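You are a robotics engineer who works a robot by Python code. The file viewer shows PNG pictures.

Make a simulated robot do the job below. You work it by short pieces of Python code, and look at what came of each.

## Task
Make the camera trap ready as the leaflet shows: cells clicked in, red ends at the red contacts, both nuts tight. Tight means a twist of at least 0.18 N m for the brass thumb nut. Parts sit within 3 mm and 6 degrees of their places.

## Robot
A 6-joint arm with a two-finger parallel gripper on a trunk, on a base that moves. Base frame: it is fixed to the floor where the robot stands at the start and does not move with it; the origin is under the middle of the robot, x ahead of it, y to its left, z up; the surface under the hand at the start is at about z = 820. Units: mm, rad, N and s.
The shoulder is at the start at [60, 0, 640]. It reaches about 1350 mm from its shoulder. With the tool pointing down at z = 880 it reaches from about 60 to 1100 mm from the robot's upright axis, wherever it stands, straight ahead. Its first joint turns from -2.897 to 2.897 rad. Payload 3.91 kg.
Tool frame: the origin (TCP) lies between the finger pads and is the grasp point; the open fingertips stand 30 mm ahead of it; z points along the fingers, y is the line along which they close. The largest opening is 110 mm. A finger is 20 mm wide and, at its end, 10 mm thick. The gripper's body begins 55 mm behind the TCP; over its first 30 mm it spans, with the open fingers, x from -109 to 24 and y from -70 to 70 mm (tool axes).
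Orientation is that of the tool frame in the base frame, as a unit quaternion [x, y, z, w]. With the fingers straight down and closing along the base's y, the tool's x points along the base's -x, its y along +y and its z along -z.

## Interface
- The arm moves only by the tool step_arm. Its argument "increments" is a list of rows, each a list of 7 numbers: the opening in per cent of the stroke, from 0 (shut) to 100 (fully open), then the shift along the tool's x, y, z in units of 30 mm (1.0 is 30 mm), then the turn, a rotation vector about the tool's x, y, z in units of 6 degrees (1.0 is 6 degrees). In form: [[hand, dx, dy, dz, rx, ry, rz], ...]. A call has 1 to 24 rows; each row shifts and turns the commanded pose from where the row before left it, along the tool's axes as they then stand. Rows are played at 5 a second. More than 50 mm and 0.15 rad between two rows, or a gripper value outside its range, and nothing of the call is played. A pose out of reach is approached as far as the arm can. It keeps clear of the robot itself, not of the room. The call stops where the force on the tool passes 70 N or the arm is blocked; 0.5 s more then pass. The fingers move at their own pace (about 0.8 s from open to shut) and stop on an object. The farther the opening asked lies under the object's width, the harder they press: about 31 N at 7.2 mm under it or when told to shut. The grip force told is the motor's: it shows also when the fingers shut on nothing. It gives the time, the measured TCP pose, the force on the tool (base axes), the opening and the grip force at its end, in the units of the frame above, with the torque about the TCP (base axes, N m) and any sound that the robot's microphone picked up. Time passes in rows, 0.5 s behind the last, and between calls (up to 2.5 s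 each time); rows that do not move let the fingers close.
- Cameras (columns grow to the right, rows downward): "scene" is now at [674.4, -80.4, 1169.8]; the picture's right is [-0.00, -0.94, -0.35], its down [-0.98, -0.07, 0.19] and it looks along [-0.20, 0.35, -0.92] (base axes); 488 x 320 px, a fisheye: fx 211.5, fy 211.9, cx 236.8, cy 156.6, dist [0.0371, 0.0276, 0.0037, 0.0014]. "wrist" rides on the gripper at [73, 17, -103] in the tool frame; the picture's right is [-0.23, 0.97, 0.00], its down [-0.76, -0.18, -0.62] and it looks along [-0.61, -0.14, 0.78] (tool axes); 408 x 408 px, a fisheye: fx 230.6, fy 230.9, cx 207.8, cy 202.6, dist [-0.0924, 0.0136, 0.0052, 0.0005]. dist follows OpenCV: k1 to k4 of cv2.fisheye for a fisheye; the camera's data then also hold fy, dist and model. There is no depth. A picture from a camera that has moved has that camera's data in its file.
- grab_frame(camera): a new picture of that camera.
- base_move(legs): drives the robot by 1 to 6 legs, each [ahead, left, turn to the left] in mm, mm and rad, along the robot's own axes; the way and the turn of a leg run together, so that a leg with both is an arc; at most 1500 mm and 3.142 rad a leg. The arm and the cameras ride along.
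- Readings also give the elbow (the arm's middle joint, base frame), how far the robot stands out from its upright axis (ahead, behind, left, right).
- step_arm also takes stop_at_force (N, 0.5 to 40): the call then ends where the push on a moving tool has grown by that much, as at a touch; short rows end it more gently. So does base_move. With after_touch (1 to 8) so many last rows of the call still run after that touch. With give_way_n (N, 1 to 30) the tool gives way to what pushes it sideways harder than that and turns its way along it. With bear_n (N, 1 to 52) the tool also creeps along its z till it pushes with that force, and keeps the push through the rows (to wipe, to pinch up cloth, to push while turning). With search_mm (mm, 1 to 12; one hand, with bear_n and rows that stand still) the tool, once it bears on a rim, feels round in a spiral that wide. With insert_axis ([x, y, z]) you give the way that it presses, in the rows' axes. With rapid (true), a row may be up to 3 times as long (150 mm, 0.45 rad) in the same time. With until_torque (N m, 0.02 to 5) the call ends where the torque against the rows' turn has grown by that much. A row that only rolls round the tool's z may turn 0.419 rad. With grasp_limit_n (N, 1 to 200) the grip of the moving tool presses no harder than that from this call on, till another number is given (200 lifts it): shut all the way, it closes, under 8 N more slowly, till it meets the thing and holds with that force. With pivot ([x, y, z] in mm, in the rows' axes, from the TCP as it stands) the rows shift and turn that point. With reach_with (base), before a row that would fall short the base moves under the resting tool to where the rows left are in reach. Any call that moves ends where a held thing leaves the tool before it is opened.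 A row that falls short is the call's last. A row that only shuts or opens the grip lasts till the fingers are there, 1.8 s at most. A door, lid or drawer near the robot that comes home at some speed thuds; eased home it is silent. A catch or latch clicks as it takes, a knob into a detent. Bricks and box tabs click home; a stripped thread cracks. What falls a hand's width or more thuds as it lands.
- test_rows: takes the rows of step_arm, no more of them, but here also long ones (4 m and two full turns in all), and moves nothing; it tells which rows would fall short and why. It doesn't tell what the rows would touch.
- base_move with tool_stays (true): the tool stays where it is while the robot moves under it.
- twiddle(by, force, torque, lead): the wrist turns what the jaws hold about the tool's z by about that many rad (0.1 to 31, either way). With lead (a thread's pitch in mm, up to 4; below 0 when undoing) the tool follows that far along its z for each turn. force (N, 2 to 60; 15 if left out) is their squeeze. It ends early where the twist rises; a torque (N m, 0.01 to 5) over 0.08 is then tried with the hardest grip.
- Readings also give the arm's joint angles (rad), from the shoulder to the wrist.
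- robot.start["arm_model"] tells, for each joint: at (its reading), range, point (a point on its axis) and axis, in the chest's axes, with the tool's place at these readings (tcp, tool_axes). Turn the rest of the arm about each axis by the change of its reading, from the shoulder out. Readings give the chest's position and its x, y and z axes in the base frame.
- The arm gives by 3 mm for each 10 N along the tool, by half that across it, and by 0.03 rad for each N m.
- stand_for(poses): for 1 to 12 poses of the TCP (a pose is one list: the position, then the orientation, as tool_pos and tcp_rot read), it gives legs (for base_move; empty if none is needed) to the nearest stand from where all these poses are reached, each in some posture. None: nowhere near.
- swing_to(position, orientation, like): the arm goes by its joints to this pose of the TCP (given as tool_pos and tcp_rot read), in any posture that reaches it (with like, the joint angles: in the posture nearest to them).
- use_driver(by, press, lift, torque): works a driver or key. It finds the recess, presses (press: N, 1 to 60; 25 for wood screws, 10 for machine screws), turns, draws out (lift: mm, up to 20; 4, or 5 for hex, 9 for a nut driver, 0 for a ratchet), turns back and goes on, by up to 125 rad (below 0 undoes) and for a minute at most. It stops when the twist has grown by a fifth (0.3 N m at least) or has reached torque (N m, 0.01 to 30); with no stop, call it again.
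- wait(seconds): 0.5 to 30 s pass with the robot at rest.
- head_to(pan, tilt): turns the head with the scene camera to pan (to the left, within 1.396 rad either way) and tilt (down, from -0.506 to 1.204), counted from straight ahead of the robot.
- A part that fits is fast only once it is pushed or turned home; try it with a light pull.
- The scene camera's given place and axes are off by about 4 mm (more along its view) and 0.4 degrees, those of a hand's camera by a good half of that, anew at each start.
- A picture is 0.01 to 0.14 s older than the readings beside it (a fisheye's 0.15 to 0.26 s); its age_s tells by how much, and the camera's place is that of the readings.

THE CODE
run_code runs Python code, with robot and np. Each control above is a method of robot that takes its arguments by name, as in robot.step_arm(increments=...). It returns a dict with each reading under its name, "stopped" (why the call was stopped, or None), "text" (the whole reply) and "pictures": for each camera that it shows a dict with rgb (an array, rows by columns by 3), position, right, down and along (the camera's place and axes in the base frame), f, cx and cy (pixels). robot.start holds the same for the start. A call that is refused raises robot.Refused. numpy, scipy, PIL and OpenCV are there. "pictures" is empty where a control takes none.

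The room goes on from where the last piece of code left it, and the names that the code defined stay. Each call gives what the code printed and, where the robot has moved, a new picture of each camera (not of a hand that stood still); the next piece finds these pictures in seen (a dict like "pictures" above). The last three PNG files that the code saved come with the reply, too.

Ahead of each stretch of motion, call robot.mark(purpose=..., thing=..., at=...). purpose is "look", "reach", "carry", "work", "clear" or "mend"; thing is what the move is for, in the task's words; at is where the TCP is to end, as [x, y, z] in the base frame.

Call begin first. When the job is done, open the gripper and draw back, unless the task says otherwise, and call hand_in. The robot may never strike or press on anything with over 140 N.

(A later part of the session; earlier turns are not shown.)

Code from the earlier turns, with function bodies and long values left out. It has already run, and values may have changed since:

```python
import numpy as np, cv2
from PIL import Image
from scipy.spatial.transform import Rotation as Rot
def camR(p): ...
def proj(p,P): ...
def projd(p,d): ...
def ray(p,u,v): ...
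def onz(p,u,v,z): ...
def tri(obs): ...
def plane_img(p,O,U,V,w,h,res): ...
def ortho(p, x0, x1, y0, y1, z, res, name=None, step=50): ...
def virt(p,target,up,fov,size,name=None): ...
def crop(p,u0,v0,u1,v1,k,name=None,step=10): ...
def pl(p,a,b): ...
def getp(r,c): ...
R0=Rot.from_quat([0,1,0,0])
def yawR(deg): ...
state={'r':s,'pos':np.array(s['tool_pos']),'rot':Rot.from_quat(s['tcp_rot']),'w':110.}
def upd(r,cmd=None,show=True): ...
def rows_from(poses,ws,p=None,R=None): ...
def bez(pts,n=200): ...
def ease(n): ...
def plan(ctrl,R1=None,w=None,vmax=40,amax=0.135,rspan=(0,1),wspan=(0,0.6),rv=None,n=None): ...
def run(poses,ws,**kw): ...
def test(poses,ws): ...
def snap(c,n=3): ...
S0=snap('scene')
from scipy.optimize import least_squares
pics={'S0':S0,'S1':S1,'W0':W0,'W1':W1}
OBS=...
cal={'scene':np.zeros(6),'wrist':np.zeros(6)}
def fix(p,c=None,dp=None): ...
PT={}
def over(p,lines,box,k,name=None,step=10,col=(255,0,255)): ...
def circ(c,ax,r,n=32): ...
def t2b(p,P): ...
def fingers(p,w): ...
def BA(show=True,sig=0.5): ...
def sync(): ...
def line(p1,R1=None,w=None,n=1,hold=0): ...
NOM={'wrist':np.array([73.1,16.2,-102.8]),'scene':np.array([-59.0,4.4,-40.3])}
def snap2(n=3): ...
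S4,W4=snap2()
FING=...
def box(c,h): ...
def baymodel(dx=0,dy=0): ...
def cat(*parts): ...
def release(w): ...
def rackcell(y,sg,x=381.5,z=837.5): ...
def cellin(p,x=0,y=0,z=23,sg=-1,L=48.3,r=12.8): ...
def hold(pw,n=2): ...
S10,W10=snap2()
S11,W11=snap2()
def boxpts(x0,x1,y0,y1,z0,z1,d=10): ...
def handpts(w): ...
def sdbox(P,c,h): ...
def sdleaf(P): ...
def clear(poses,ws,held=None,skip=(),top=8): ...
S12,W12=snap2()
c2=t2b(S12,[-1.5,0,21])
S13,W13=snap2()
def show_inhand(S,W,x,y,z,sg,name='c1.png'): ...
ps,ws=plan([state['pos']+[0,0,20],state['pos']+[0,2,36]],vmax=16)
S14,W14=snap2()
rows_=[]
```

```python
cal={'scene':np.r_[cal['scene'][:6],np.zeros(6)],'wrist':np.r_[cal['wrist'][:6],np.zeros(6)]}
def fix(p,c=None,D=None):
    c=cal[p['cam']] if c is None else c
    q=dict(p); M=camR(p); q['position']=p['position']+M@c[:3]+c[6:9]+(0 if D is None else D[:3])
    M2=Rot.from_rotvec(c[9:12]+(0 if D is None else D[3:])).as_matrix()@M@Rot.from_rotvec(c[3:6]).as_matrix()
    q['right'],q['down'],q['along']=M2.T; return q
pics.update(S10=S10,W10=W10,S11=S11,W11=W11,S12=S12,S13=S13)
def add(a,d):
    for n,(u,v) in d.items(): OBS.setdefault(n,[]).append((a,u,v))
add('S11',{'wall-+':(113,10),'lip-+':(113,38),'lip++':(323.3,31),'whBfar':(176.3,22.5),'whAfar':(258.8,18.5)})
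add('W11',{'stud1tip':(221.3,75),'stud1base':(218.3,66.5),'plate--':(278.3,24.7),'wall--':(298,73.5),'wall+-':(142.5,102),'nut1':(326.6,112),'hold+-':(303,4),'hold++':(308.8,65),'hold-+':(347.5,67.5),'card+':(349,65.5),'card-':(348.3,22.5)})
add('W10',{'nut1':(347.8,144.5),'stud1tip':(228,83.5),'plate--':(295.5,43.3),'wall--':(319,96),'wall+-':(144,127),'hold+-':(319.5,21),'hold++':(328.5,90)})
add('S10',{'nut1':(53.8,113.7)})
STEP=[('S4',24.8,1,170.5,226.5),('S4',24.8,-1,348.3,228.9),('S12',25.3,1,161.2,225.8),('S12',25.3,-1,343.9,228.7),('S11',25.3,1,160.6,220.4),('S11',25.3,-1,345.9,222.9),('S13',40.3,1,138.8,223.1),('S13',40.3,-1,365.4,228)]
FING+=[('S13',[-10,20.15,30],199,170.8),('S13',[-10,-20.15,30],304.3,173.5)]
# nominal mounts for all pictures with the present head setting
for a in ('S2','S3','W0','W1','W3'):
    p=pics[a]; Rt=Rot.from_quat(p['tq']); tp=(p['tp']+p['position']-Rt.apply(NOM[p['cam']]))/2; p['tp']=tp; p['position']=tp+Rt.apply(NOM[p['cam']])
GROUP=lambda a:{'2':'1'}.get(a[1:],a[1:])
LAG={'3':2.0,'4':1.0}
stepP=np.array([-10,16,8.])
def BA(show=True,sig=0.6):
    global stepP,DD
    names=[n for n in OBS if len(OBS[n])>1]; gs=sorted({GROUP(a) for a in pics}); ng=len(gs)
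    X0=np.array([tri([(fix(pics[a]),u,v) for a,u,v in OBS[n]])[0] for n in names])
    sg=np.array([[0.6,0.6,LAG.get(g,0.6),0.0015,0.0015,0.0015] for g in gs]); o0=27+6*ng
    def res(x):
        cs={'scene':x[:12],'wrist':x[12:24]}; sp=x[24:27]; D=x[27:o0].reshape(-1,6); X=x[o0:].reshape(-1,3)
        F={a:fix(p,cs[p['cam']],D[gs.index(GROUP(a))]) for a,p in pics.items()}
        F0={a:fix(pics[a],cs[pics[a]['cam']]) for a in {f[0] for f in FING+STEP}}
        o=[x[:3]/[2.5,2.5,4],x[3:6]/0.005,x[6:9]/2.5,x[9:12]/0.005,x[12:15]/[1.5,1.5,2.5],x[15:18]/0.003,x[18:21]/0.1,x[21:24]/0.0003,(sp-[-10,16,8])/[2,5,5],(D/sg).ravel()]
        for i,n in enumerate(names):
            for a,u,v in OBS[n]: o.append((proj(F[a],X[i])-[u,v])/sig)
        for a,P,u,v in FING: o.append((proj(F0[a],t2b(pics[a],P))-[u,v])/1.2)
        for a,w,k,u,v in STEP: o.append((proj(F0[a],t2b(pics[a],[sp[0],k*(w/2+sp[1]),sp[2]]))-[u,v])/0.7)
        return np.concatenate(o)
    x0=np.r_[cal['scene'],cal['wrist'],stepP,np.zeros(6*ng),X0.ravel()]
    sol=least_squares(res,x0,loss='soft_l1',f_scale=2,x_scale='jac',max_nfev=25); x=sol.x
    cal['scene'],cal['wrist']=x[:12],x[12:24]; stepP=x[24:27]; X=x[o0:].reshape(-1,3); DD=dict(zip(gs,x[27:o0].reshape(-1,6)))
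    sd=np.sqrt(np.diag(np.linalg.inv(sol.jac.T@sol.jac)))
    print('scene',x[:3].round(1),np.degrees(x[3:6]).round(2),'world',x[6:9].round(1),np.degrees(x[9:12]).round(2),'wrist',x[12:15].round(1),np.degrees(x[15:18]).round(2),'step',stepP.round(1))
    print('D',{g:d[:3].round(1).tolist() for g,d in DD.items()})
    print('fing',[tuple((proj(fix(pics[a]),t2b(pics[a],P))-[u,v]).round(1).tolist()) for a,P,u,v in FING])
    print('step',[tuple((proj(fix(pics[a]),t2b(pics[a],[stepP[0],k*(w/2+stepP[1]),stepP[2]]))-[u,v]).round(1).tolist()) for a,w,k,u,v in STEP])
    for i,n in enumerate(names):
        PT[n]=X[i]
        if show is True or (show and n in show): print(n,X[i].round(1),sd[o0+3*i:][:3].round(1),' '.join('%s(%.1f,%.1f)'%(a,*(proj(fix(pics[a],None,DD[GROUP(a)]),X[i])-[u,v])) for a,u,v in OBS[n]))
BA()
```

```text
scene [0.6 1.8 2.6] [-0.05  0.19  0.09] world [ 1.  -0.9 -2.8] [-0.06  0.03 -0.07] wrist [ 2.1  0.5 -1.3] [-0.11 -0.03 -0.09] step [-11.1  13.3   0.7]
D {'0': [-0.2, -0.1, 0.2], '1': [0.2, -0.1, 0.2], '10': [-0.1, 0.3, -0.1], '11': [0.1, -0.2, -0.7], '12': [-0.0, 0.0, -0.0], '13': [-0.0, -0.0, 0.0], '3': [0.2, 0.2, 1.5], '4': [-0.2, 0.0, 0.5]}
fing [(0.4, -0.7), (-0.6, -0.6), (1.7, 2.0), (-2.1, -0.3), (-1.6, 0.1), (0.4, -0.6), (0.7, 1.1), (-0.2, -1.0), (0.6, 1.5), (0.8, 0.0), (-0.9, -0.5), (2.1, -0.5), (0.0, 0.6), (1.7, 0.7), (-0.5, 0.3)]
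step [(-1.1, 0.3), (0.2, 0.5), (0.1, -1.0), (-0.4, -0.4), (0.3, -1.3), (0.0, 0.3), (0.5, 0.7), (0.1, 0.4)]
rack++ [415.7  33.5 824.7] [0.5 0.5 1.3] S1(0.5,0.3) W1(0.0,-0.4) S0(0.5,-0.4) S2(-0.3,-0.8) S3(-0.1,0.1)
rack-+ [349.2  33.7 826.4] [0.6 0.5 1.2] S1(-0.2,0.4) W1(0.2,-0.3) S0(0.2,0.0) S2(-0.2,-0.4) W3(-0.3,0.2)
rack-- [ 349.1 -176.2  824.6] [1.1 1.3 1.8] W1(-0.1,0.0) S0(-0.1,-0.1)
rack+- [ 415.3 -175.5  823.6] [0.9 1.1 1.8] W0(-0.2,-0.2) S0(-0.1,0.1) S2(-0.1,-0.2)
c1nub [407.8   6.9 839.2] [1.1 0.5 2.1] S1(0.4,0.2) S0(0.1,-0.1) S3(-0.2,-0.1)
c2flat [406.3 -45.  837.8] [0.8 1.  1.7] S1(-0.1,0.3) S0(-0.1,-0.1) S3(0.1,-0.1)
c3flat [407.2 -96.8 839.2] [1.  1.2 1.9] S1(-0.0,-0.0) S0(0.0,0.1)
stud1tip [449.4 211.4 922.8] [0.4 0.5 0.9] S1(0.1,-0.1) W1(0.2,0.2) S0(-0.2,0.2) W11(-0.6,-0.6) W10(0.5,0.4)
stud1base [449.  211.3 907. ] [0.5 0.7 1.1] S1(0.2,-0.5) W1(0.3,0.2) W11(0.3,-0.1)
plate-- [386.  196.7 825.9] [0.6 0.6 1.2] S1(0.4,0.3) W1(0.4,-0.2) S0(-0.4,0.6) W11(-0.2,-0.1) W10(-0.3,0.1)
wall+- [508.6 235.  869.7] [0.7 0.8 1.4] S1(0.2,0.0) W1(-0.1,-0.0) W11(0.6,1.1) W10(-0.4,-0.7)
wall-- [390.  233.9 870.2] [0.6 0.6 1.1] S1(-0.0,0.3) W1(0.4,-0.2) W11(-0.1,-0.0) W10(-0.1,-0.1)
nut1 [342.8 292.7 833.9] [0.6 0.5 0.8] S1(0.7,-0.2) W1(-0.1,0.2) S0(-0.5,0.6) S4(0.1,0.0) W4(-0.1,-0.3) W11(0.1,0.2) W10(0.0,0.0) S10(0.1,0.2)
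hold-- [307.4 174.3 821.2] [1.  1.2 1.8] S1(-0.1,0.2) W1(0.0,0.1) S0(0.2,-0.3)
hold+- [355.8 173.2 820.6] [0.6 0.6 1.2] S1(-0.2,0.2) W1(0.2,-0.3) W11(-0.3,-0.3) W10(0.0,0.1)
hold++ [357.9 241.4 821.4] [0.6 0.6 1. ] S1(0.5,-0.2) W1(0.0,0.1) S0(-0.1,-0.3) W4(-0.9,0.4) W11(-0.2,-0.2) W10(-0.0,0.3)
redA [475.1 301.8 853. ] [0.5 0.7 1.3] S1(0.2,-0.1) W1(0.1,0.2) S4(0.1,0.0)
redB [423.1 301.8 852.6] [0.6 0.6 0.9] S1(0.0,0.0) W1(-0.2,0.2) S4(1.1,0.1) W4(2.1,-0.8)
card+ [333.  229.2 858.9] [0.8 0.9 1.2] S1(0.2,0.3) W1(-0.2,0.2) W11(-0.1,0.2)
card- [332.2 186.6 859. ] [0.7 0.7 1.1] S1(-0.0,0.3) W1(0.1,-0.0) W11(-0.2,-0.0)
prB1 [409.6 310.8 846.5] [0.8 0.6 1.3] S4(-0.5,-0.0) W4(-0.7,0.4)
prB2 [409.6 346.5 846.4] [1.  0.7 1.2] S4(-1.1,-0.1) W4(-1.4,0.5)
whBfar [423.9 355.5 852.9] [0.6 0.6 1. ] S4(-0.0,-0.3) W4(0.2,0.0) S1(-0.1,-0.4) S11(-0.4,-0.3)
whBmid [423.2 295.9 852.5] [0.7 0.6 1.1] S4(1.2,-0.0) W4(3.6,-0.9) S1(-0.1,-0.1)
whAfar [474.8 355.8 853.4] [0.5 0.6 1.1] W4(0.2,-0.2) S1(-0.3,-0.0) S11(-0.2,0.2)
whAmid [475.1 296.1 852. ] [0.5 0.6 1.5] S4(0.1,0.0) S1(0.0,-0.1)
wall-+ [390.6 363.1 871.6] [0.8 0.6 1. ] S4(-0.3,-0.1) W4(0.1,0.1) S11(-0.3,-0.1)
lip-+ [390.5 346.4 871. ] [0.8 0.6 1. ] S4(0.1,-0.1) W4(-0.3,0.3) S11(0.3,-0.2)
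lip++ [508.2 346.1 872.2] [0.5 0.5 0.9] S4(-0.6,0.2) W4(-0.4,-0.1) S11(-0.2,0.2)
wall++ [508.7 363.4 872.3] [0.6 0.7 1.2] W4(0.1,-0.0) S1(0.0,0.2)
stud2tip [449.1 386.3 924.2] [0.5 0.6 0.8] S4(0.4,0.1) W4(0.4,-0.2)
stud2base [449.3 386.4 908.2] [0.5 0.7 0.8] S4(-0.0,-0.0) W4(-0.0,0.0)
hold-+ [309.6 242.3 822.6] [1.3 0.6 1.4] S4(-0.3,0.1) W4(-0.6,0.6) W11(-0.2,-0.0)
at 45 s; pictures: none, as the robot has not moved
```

```python
import re
state['pos']=state['pos']+[1.9,0.0,0]; state['rot']=Rot.from_euler('ZYX',[-0.15,0.2,0.05],degrees=True)*R0
def run(poses,ws,**kw):
    out=None
    nch=int(np.ceil(len(poses)/24)); sz=int(np.ceil(len(poses)/nch))
    for i in range(0,len(poses),sz):
        ps,w=poses[i:i+sz],ws[i:i+sz]; start=(state['pos'],state['rot'])
        out=robot.step_arm(increments=rows_from(ps,w),**kw); state['w']=w[-1]
        upd(out,ps[-1])
        if out['stopped']:
            m=re.search(r'row (\d+)',out['stopped'])
            if m and "row's line" in out['stopped']:
                k=int(m.group(1))-1; a=ps[k-1] if k>0 else start; b=ps[k]; d=b[0]-a[0]
                if np.linalg.norm(d)>1e-6:
                    d=d/np.linalg.norm(d); state['pos']=a[0]+d*((np.array(out['tool_pos'])-a[0])@d); state['rot']=b[1]
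            break
    return out
cellpts=boxpts(-25,25,-13,13,12,38,8)
robot.mark(purpose='carry',thing='second cell',at=[475.3,269.5,893])
p=state['pos']; T=np.array([475.3,269.5,893.])
ps,ws=hold(plan([p+[0,8,100],[365,130,1010],[420,265,1030],T+[0,0,110],T+[0,0,55],T],yawR(90),rspan=(0.05,0.72),vmax=45),2)
print(len(ps)); clear(ps,[25]*len(ps),cellpts)
r=run(ps,ws)
S15,W15=snap2()
def baymodel(dx=0,dy=0):
    o=[]
    for x in (475.1,423.3):
        for y in (301.8,355.7,296.0,242.1): o+=box([x+dx,y+dy,852.7],[8,1.5,0])
    return o
over(S15,baymodel()+cellin(S15,0.4,0,25.3,1),(120,40,380,280),5,'c1.png')
over(W15,baymodel()+cellin(W15,0.4,0,25.3,1),(140,90,310,240),8,'c2.png')
```

```text
25
clearance: held/wall- 7@20, head/stud2 15@22, held/stud1 22@18, fing/wall- 22@21, body/stud2 26@22, held/table 35@22, fing/stud1 38@18, body/stud1 40@22
t 47.9 pos [408.2, 175.6, 1008.9] ypr [71.77  0.    0.  ] F [0.5, 0.4, 0.2] T [0.01, -0.01, 0.0] w 24.6 g 31.0 stop: None
   > joints allow a turn about the tool's z of: [3.665, -2.094]
t 50.5 pos [474.4, 269.9, 893.2] ypr [90.24  0.16  0.  ] F [-0.1, -0.3, -0.1] T [0.02, -0.04, -0.02] w 24.6 g 30.9 stop: None
   > mean force: [0.19, 0.03, -0.97]
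   > joints allow a turn about the tool's z of: [4.014, -1.92]
tool est [474.1 269.9 892.3] dev [[0.0, -0.3, -0.9], [-0.4, 0.1, 0.6], [0.3, 0.2, 0.3]] cmd [475.3 269.5 893. ]
at 51 s; pictures: scene, wrist, c1.png, c2.png
```

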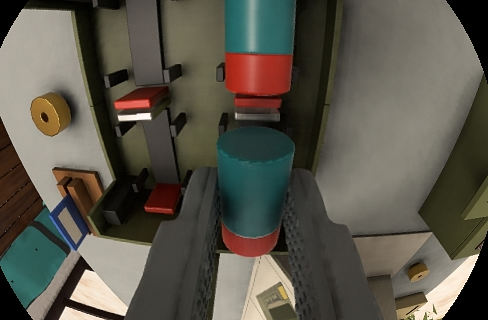

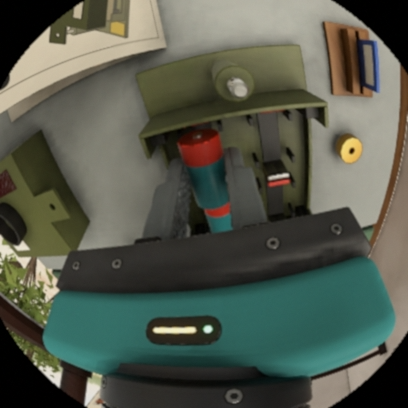

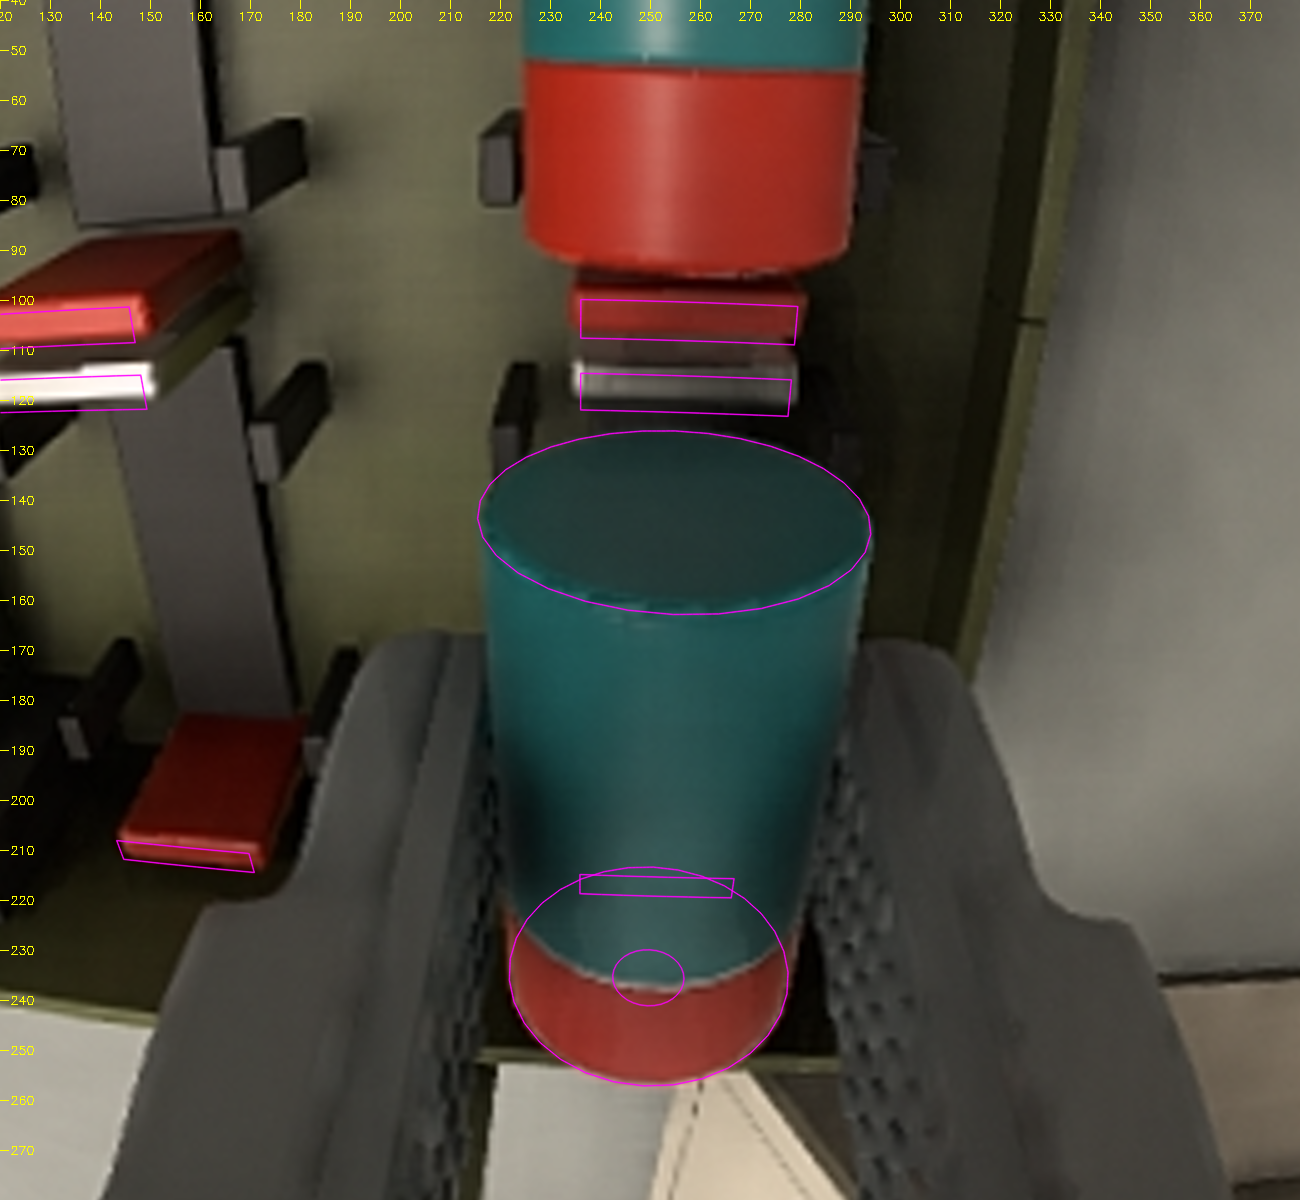

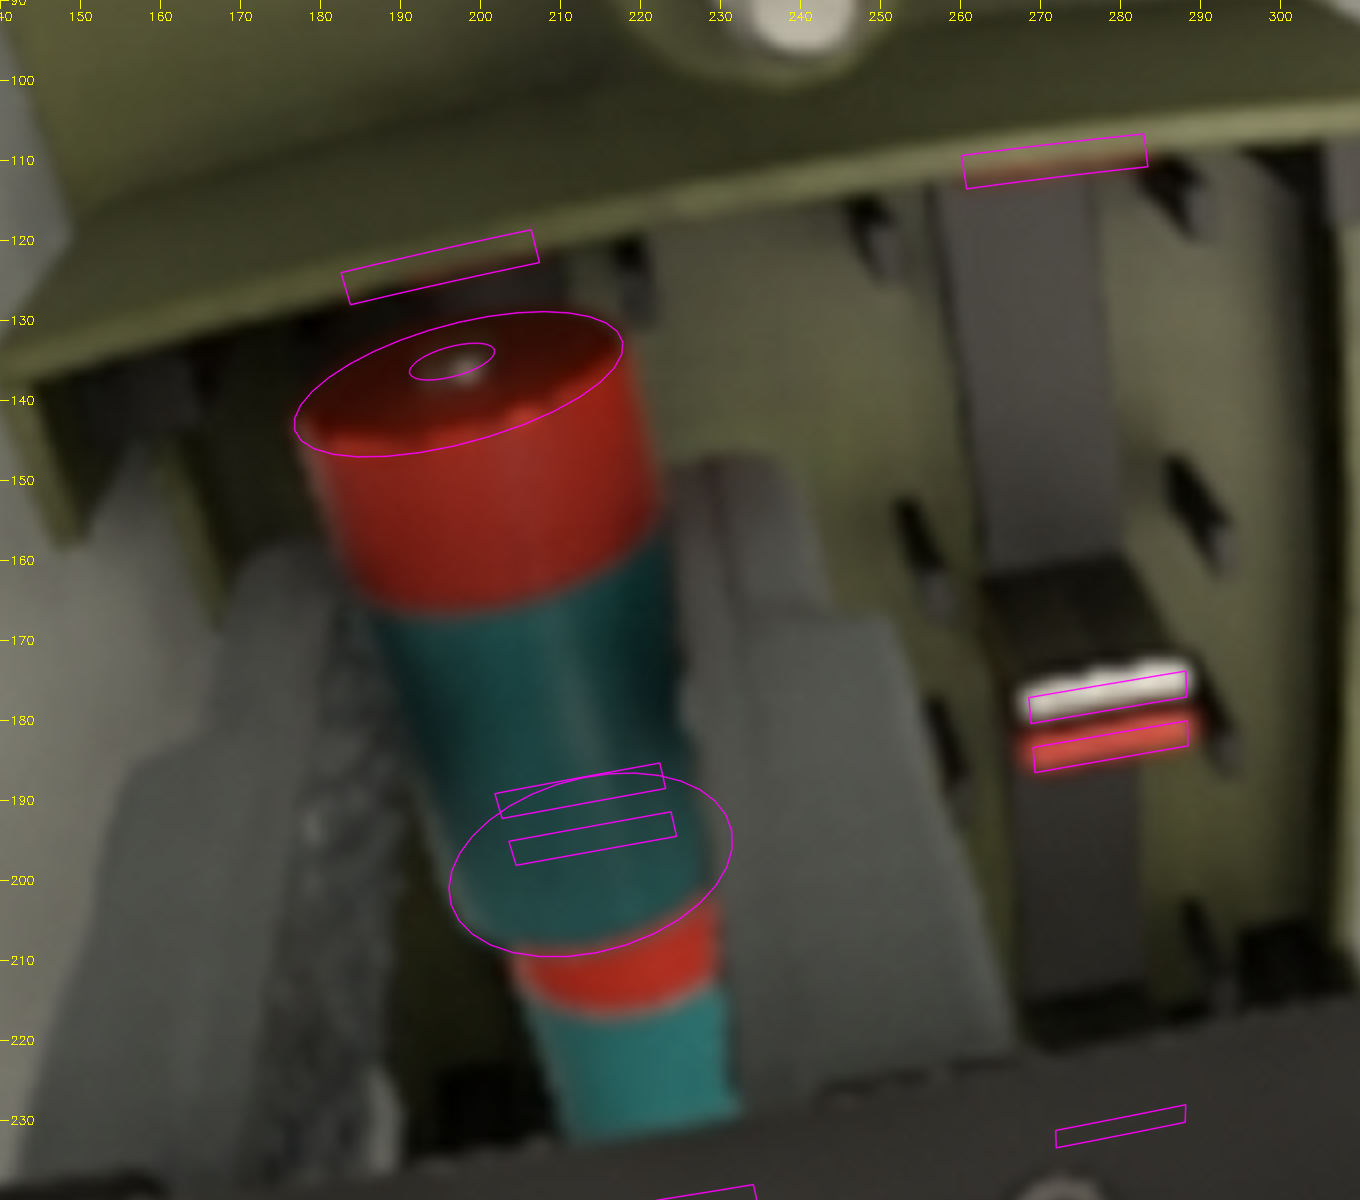

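```python
robot.mark(purpose='work',thing='second cell',at=[475.3,269.7,872])
p=state['pos']+[1.0,0.1,0]
ps=[(p+[0,0,-dz],yawR(89.9)) for dz in (2,6,10,14,18,21,24,27,30,33)]
r=run(ps,[0]*len(ps),stop_at_force=20)
S16,W16=snap2()
```

```text
t 53.2 pos [475.6, 269.4, 871.0] ypr [90.24  0.32  0.16] F [0.2, -3.0, 1.0] T [-0.01, 0.02, -0.01] w 24.7 g 31.1 stop: stopped in row 10: the force on the tool changed by as much as was asked; the commanded pose now lies on the row's line, as far along as the tool got
   > joints allow a turn about the tool's z of: [4.014, -1.92]
   > heard: snap
   > stopped in row 10: the force on the tool changed by as much as was asked; the commanded pose now lies on the row's line, as far along as the tool got
tool est [475.6 269.9 870.1] dev [[0.5, -0.0, -0.9], [-0.4, 0.7, 0.7], [-0.0, -0.7, 0.2]] cmd [476.3 269.6 871. ]
at 53 s; pictures: scene, wrist
```

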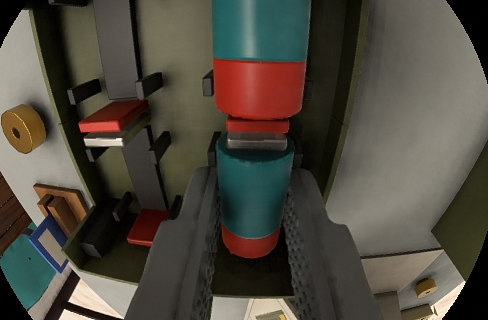

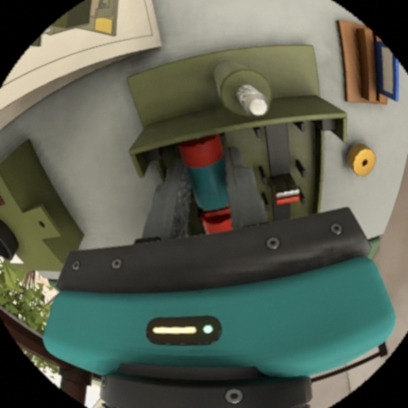

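```python
def cellat(c,ax,L=48.3,r=12.8):
    c=np.array(c,float); ax=np.array(ax,float); ax/=np.linalg.norm(ax)
    return [circ(c+ax*(L/2-1.5),ax,r),circ(c-ax*L/2,ax,r),circ(c+ax*L/2,ax,3.3)]
L_=cellat([376.6,-98,839.3],[-1,0,0])
a=over(S13,L_,(320,115,440,255),5); b=over(W13,L_,(90,130,190,230),7)
c=over(S14,L_,(290,85,410,225),5); d=over(W14,L_,(100,110,200,210),7)
Image.fromarray(np.vstack([np.hstack([a,b]),np.hstack([c,d])])).save('c1.png')
```

```text
at 53 s; pictures: c1.png
```

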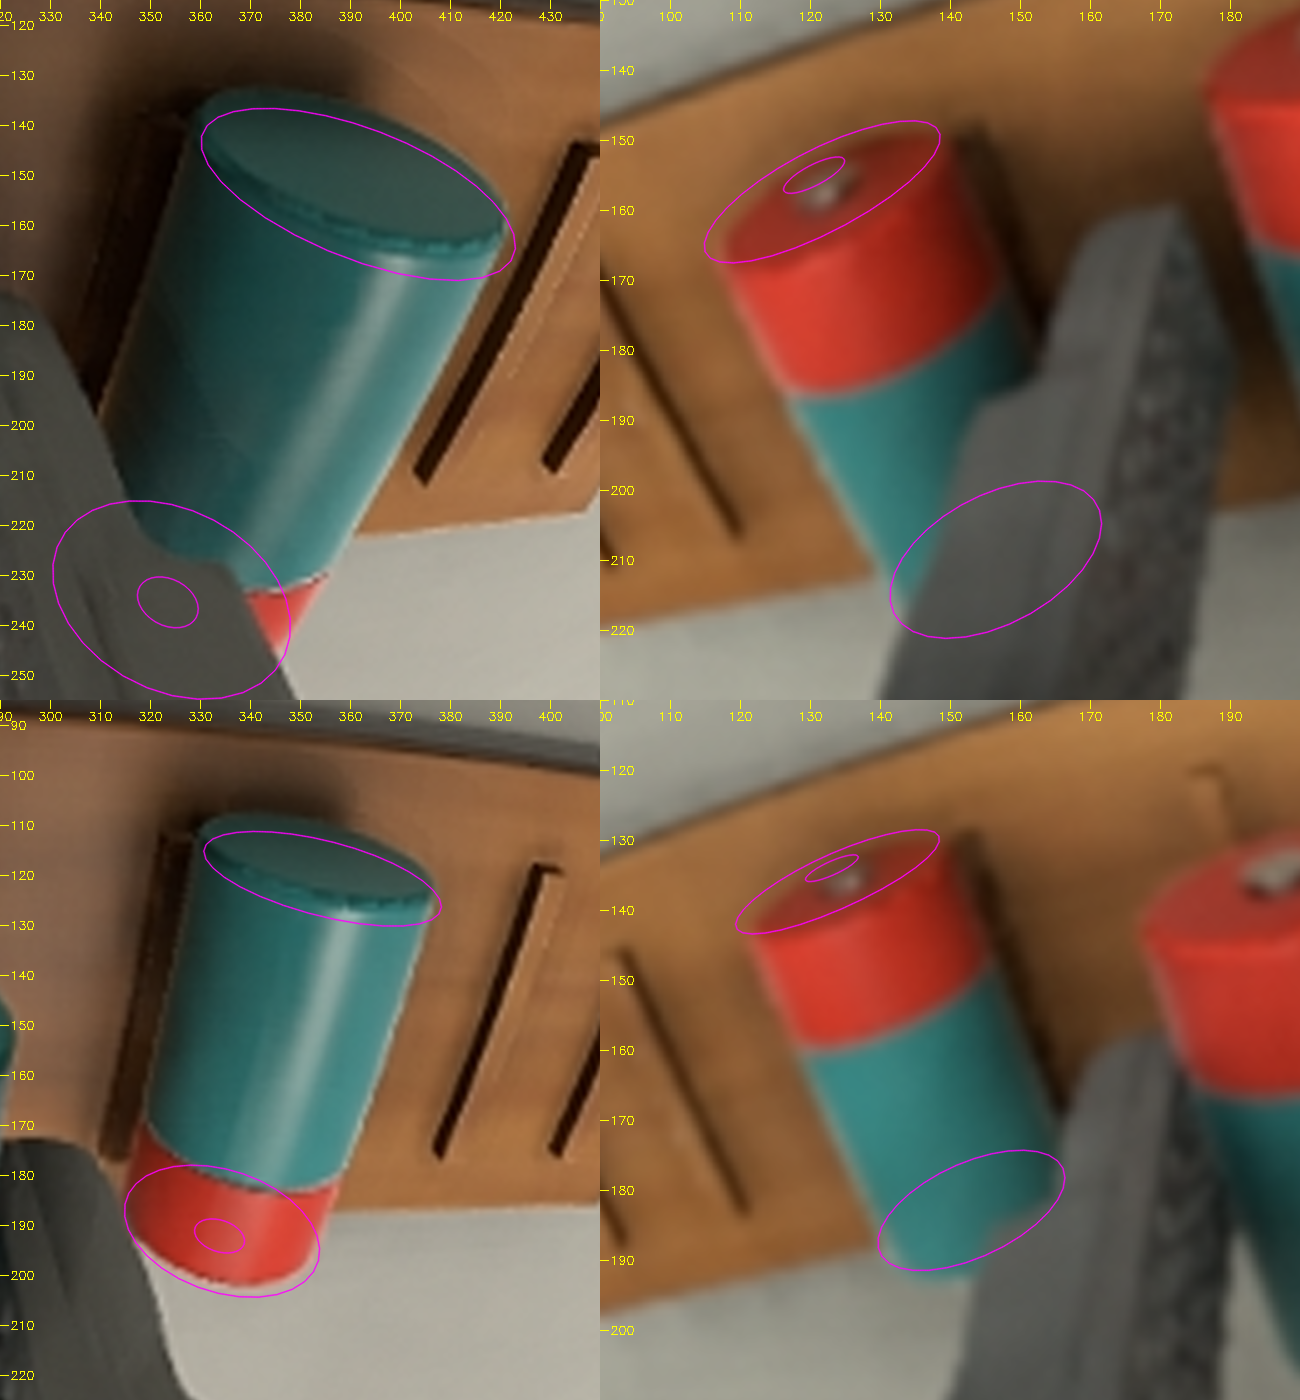

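```python
robot.mark(purpose='clear',thing='second cell',at=[476,270,930])
release(33)
T=np.array([378.5,-97.6,864.7])
robot.mark(purpose='reach',thing='third cell',at=T.tolist())
p=state['pos']
ps,ws=hold(plan([p+[0,0,150],[420,240,1030],[372,10,1000],T+[0,0,130],T+[0,0,80],T],yawR(0),w=42,wspan=(0.2,1),rspan=(0.2,0.85),n=22),2)
clear(ps,ws)
r=run(ps,ws)
S17,W17=snap2()
show_inhand(S17,W17,0,0,25.3,1)
```

```text
t 53.8 pos [473.4, 270.1, 869.7] ypr [90.32 -0.    0.16] F [-0.3, 0.4, 0.0] T [0.0, 0.0, 0.01] w 32.9 g 0.1 stop: None
   > mean force: [0.35, -0.89, 0.27]
   > joints allow a turn about the tool's z of: [4.014, -1.92]
clearance: body/stud2 7@0, head/stud2 8@0, fing/table 15@21, fing/wall- 21@2, body/leaf 25@21, fing/stud1 29@5, head/leaf 29@21, wcam/stud1 30@0
t 58.7 pos [379.5, -98.0, 864.4] ypr [0.11 0.23 0.  ] F [0.5, 0.9, 0.9] T [-0.01, 0.0, -0.01] w 41.8 g 0.0 stop: None
   > mean force: [0.11, -0.09, -0.25]
   > joints allow a turn about the tool's z of: [3.316, -2.618]
tool est [379.6 -97.9 864. ] dev [[0.1, -0.1, -0.4], [-0.3, -0.5, 0.9], [0.2, 0.6, -0.5]] cmd [378.5 -97.6 864.7]
at 59 s; pictures: scene, wrist, c1.png
```

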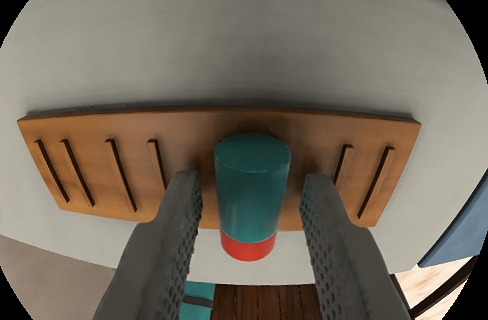

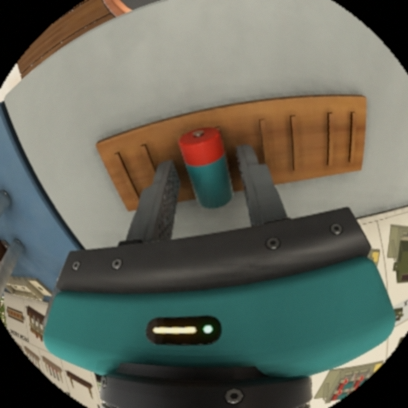

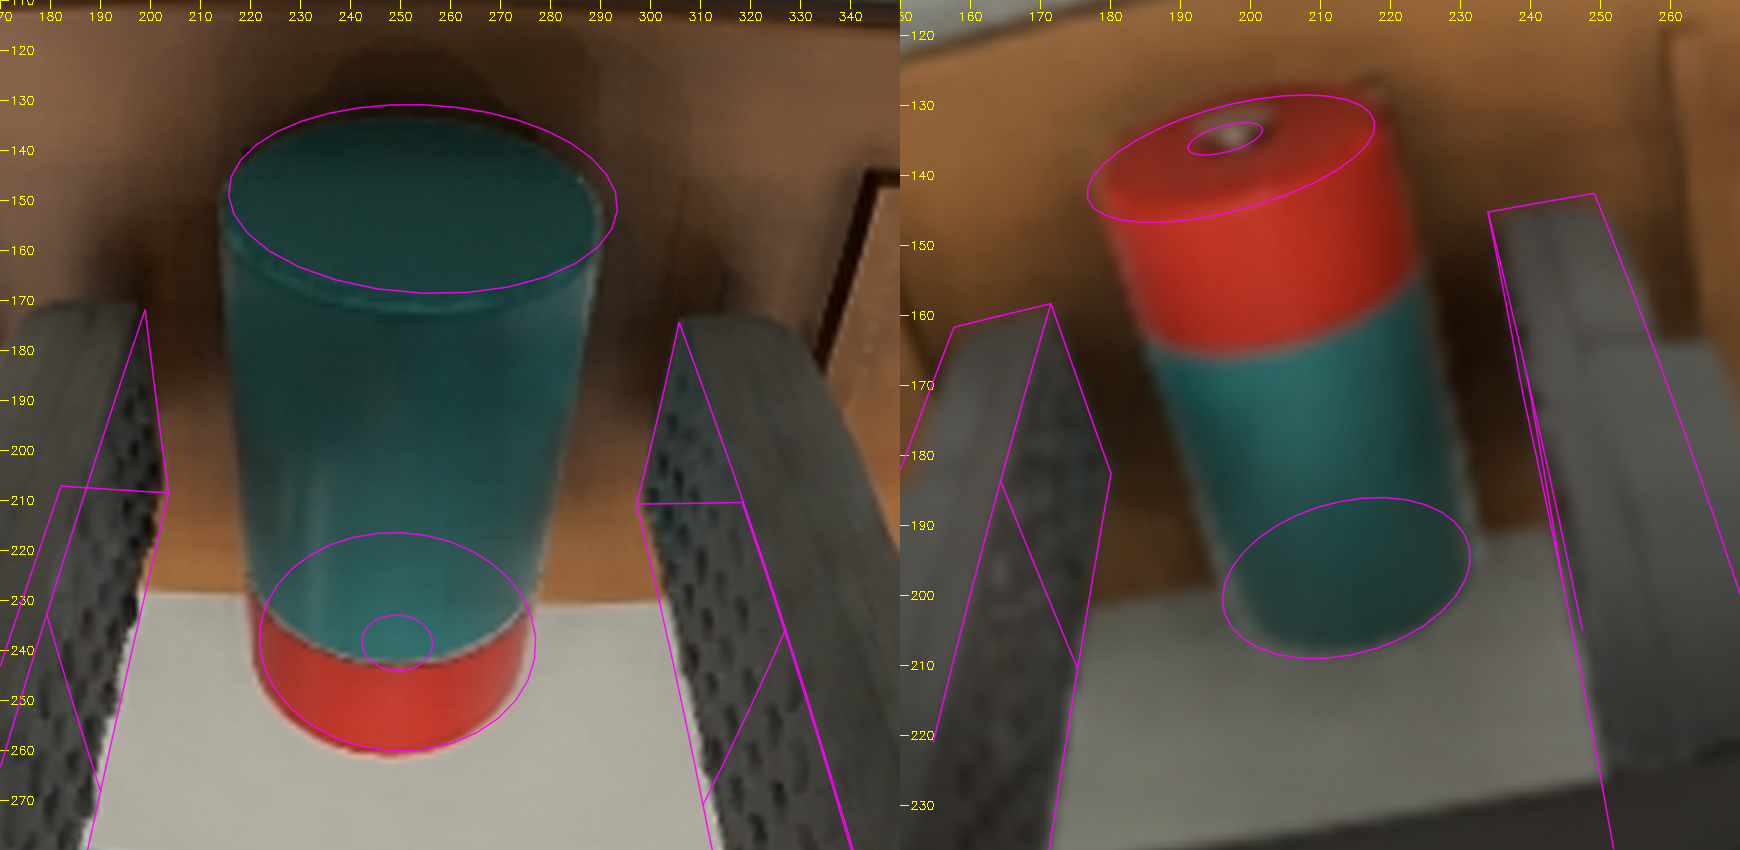

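```python
robot.mark(purpose='reach',thing='third cell',at=[379.5,-97.6,864.5])
r=release(0)
assert 23<r['gripper_width']<26 and abs(r['wrist_torque'][0])<0.1
T=np.array([424.2,270.1,893.])
robot.mark(purpose='carry',thing='third cell',at=T.tolist())
p=state['pos']
ps,ws=hold(plan([p+[0,0,150],[350,90,1020],[385,265,1040],T+[0,0,120],T+[0,0,55],T],yawR(89.8),rspan=(0.12,0.8),n=22),2)
print(len(ps)); clear(ps,[25]*len(ps),cellpts)
r=run(ps,ws)
S18,W18=snap2()
over(S18,baymodel()+cellin(S18,1,0,25,1),(170,40,400,280),5,'c1.png')
over(W18,baymodel()+cellin(W18,1,0,25,1),(110,90,280,240),8,'c2.png')
```

```text
t 59.3 pos [379.3, -98.4, 864.3] ypr [0.11 0.23 0.  ] F [1.0, -0.7, 0.6] T [-0.04, -0.02, 0.03] w 24.9 g 31.1 stop: None
   > mean force: [0.33, -0.44, -0.03]
   > joints allow a turn about the tool's z of: [3.316, -2.618]
24
clearance: held/wall- 8@20, held/table 9@0, head/stud2 14@21, fing/table 17@0, fing/wall- 23@20, held/stud1 23@17, body/stud2 25@21, body/leaf 27@0
t 64.3 pos [421.6, 271.1, 892.0] ypr [ 8.992e+01 -8.000e-02 -8.000e-02] F [0.2, 0.6, -0.4] T [0.06, -0.01, -0.03] w 24.9 g 30.7 stop: None
   > mean force: [0.16, 0.09, -0.97]
   > joints allow a turn about the tool's z of: [3.84, -2.094]
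tool est [421.6 270.8 891.4] dev [[-0.3, -0.0, -0.6], [-0.2, 0.1, 0.6], [0.5, -0.1, 0.1]] cmd [424.2 270.1 893. ]
at 64 s; pictures: scene, wrist, c1.png, c2.png
```

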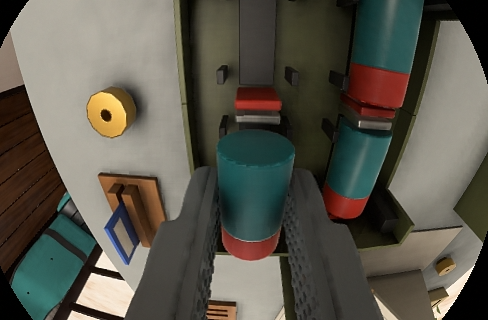

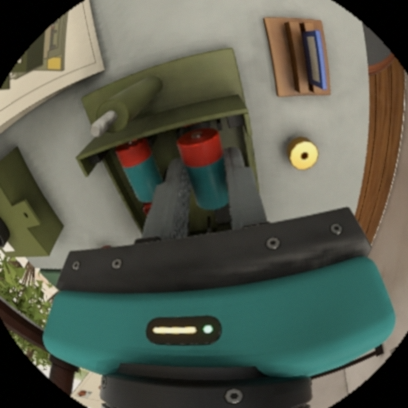

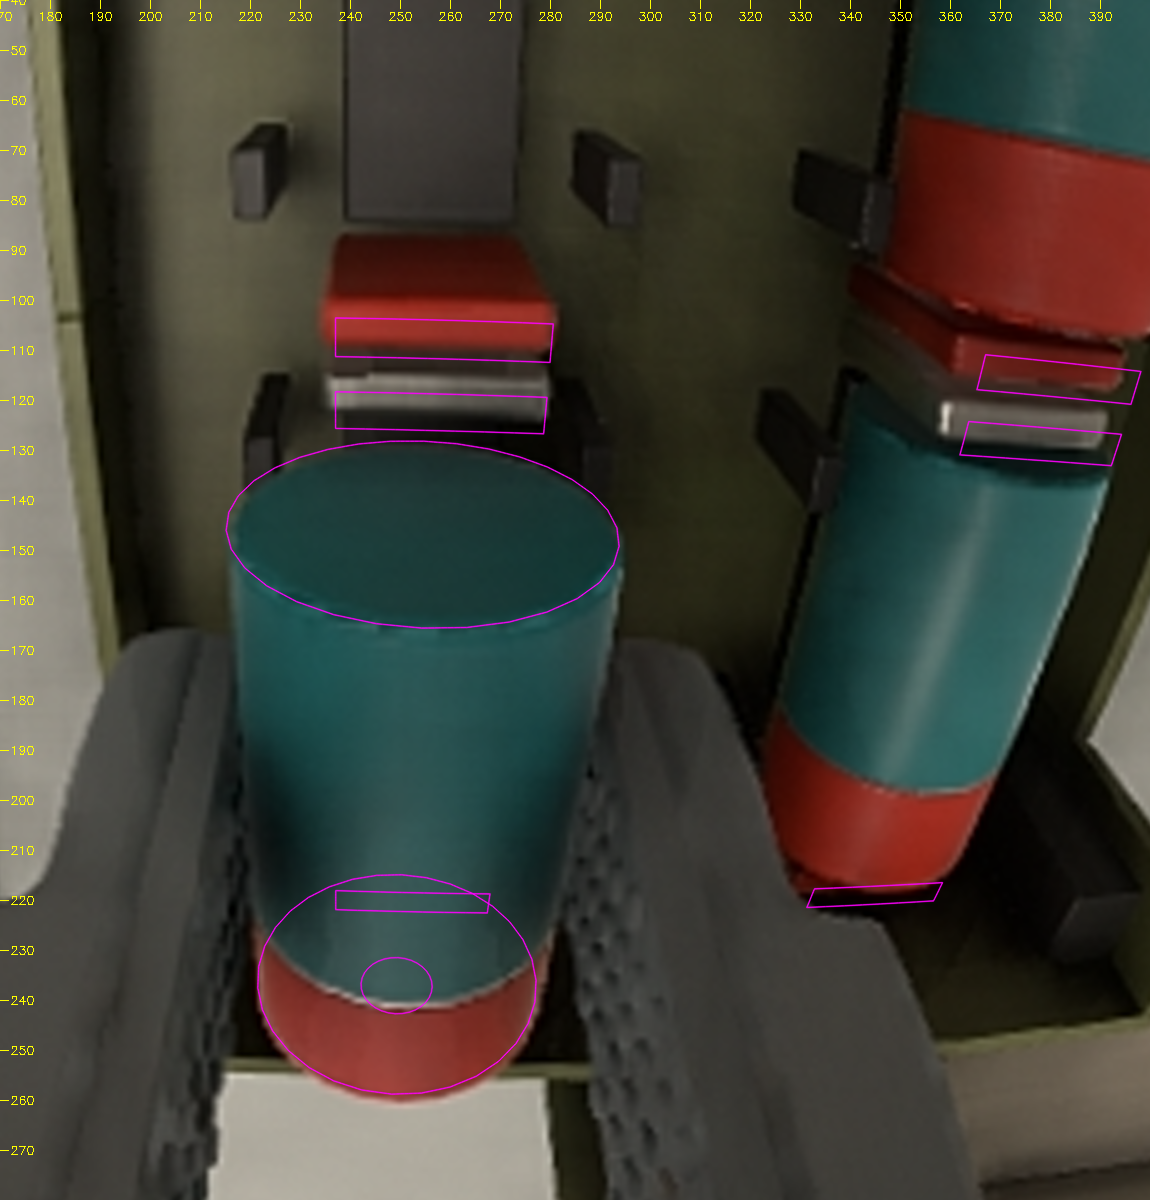

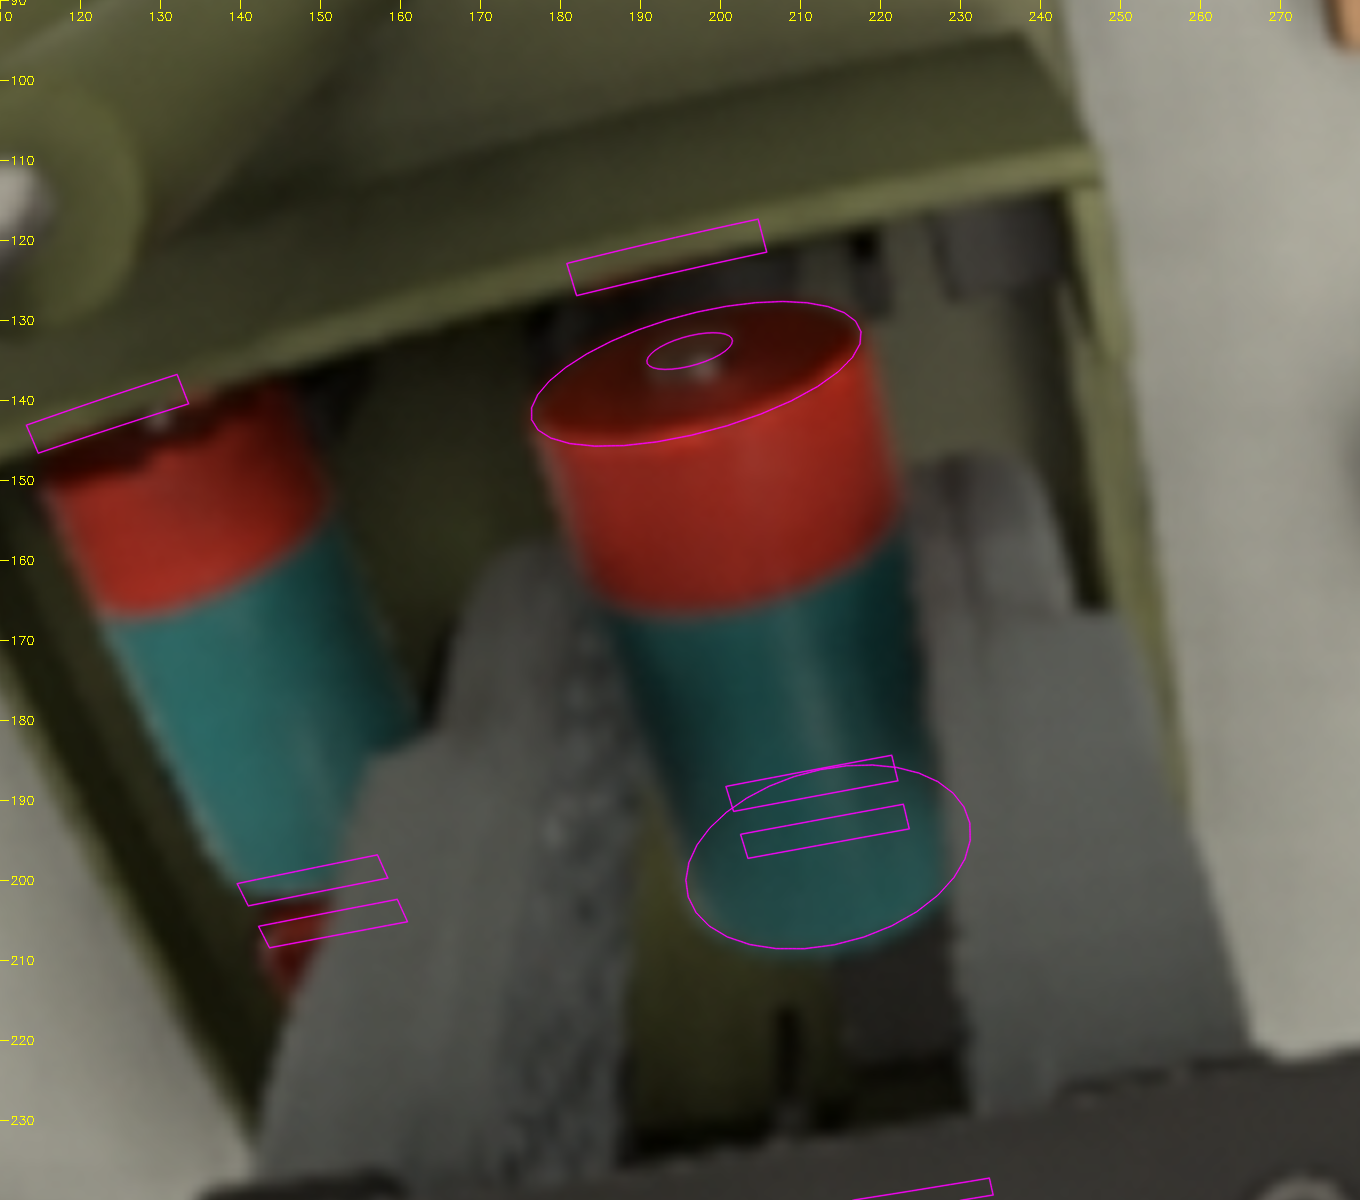

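```python
robot.mark(purpose='work',thing='third cell',at=[423.3,270.5,870])
p=state['pos']+[1.2,0.0,0]
ps=[(p+[0,0,-dz],yawR(89.8)) for dz in (2,6,10,14,18,21,24,27,30,33)]
r=run(ps,[0]*len(ps),stop_at_force=20)
S19,W19=snap2()
fs=fix(S11); print('4th cell nub',[onz(fs,390.5,20,z).round(1) for z in (832,833,834)])
```

```text
t 67.0 pos [422.6, 270.9, 869.3] ypr [90.   -0.32 -0.16] F [0.7, 2.3, 0.7] T [0.09, 0.01, -0.04] w 24.5 g 31.0 stop: stopped in row 10: the force on the tool changed by as much as was asked; the commanded pose now lies on the row's line, as far along as the tool got
   > joints allow a turn about the tool's z of: [3.84, -2.094]
   > heard: snap
   > stopped in row 10: the force on the tool changed by as much as was asked; the commanded pose now lies on the row's line, as far along as the tool got
tool est [422.8 270.4 868.7] dev [[-0.5, 0.2, -0.6], [-0.3, -0.1, 0.5], [0.8, -0.0, 0.0]] cmd [425.4 270.1 869.3]
4th cell nub [array([579.2, 374.9, 832. ]), array([578.4, 374.5, 833. ]), array([577.7, 374.1, 834. ])]
at 67 s; pictures: scene, wrist
```

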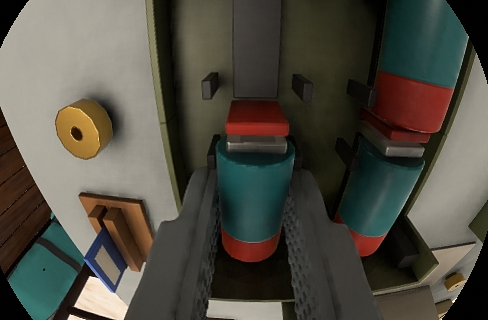

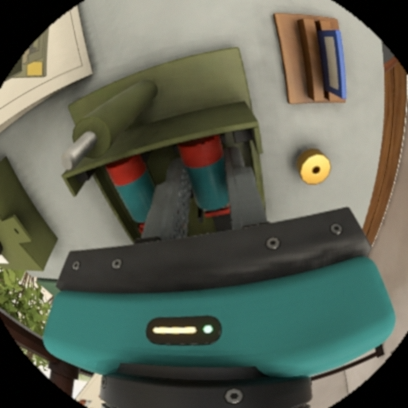

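```python
fs=fix(S11)
best=None
for ang in (-20,-10,0,10,20):
    ax=np.array([np.sin(np.radians(ang)),-np.cos(np.radians(ang)),0]); c=np.array([578.4,374.5,833])-ax*24.15
    print(ang,c.round(1),[proj(fs,c+ax*t).round(1) for t in (22.6,8)])
f0=fix(S0)
print('other leaflet',onz(f0,80,136,821).round(0),onz(f0,78,74,821).round(0),'mat edge',onz(f0,103,64,821).round(0),onz(f0,107,160,821).round(0),onz(f0,123,250,821).round(0))
print('tray',[onz(f0,*uv,822).round(0) for uv in ((98,178),(108,232))])
ims=[]
for ang in (0,-10,-20):
    ax=np.array([np.sin(np.radians(ang)),-np.cos(np.radians(ang)),0]); c=np.array([578.4,374.5,833])-ax*24.15
    ims.append(over(S11,cellat(c,ax)+[circ(c+ax*8,ax,12.8)],(365,-20,430,40),8))
Image.fromarray(np.hstack(ims)).save('c1.png')
a=crop(S0,95,45,180,160,9); Image.fromarray(a).save('c2.png')
a=crop(W18,0,130,80,280,6); b=crop(W15,0,120,100,270,6); c=crop(W11,0,90,90,240,6); Image.fromarray(np.hstack([a,b,c])).save('c3.png')
```

```text
-20 [586.7 397.2 833. ] [array([391.1,  18.3]), array([396.6,   2.8])]
-10 [582.6 398.3 833. ] [array([390.8,  18.2]), array([393.8,   1.1])]
0 [578.4 398.6 833. ] [array([390.5,  18.1]), array([390.8,   0. ])]
10 [574.2 398.3 833. ] [array([390.2,  18. ]), array([387.8,  -0.4])]
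20 [570.1 397.2 833. ] [array([390. ,  18.1]), array([ 3.849e+02, -3.000e-01])]
other leaflet [627. 561. 821.] [816. 555. 821.] mat edge [819. 419. 821.] [563. 423. 821.] [274. 429. 821.]
tray [array([505., 482., 822.]), array([322., 488., 822.])]
at 67 s; pictures: c1.png, c2.png, c3.png
```

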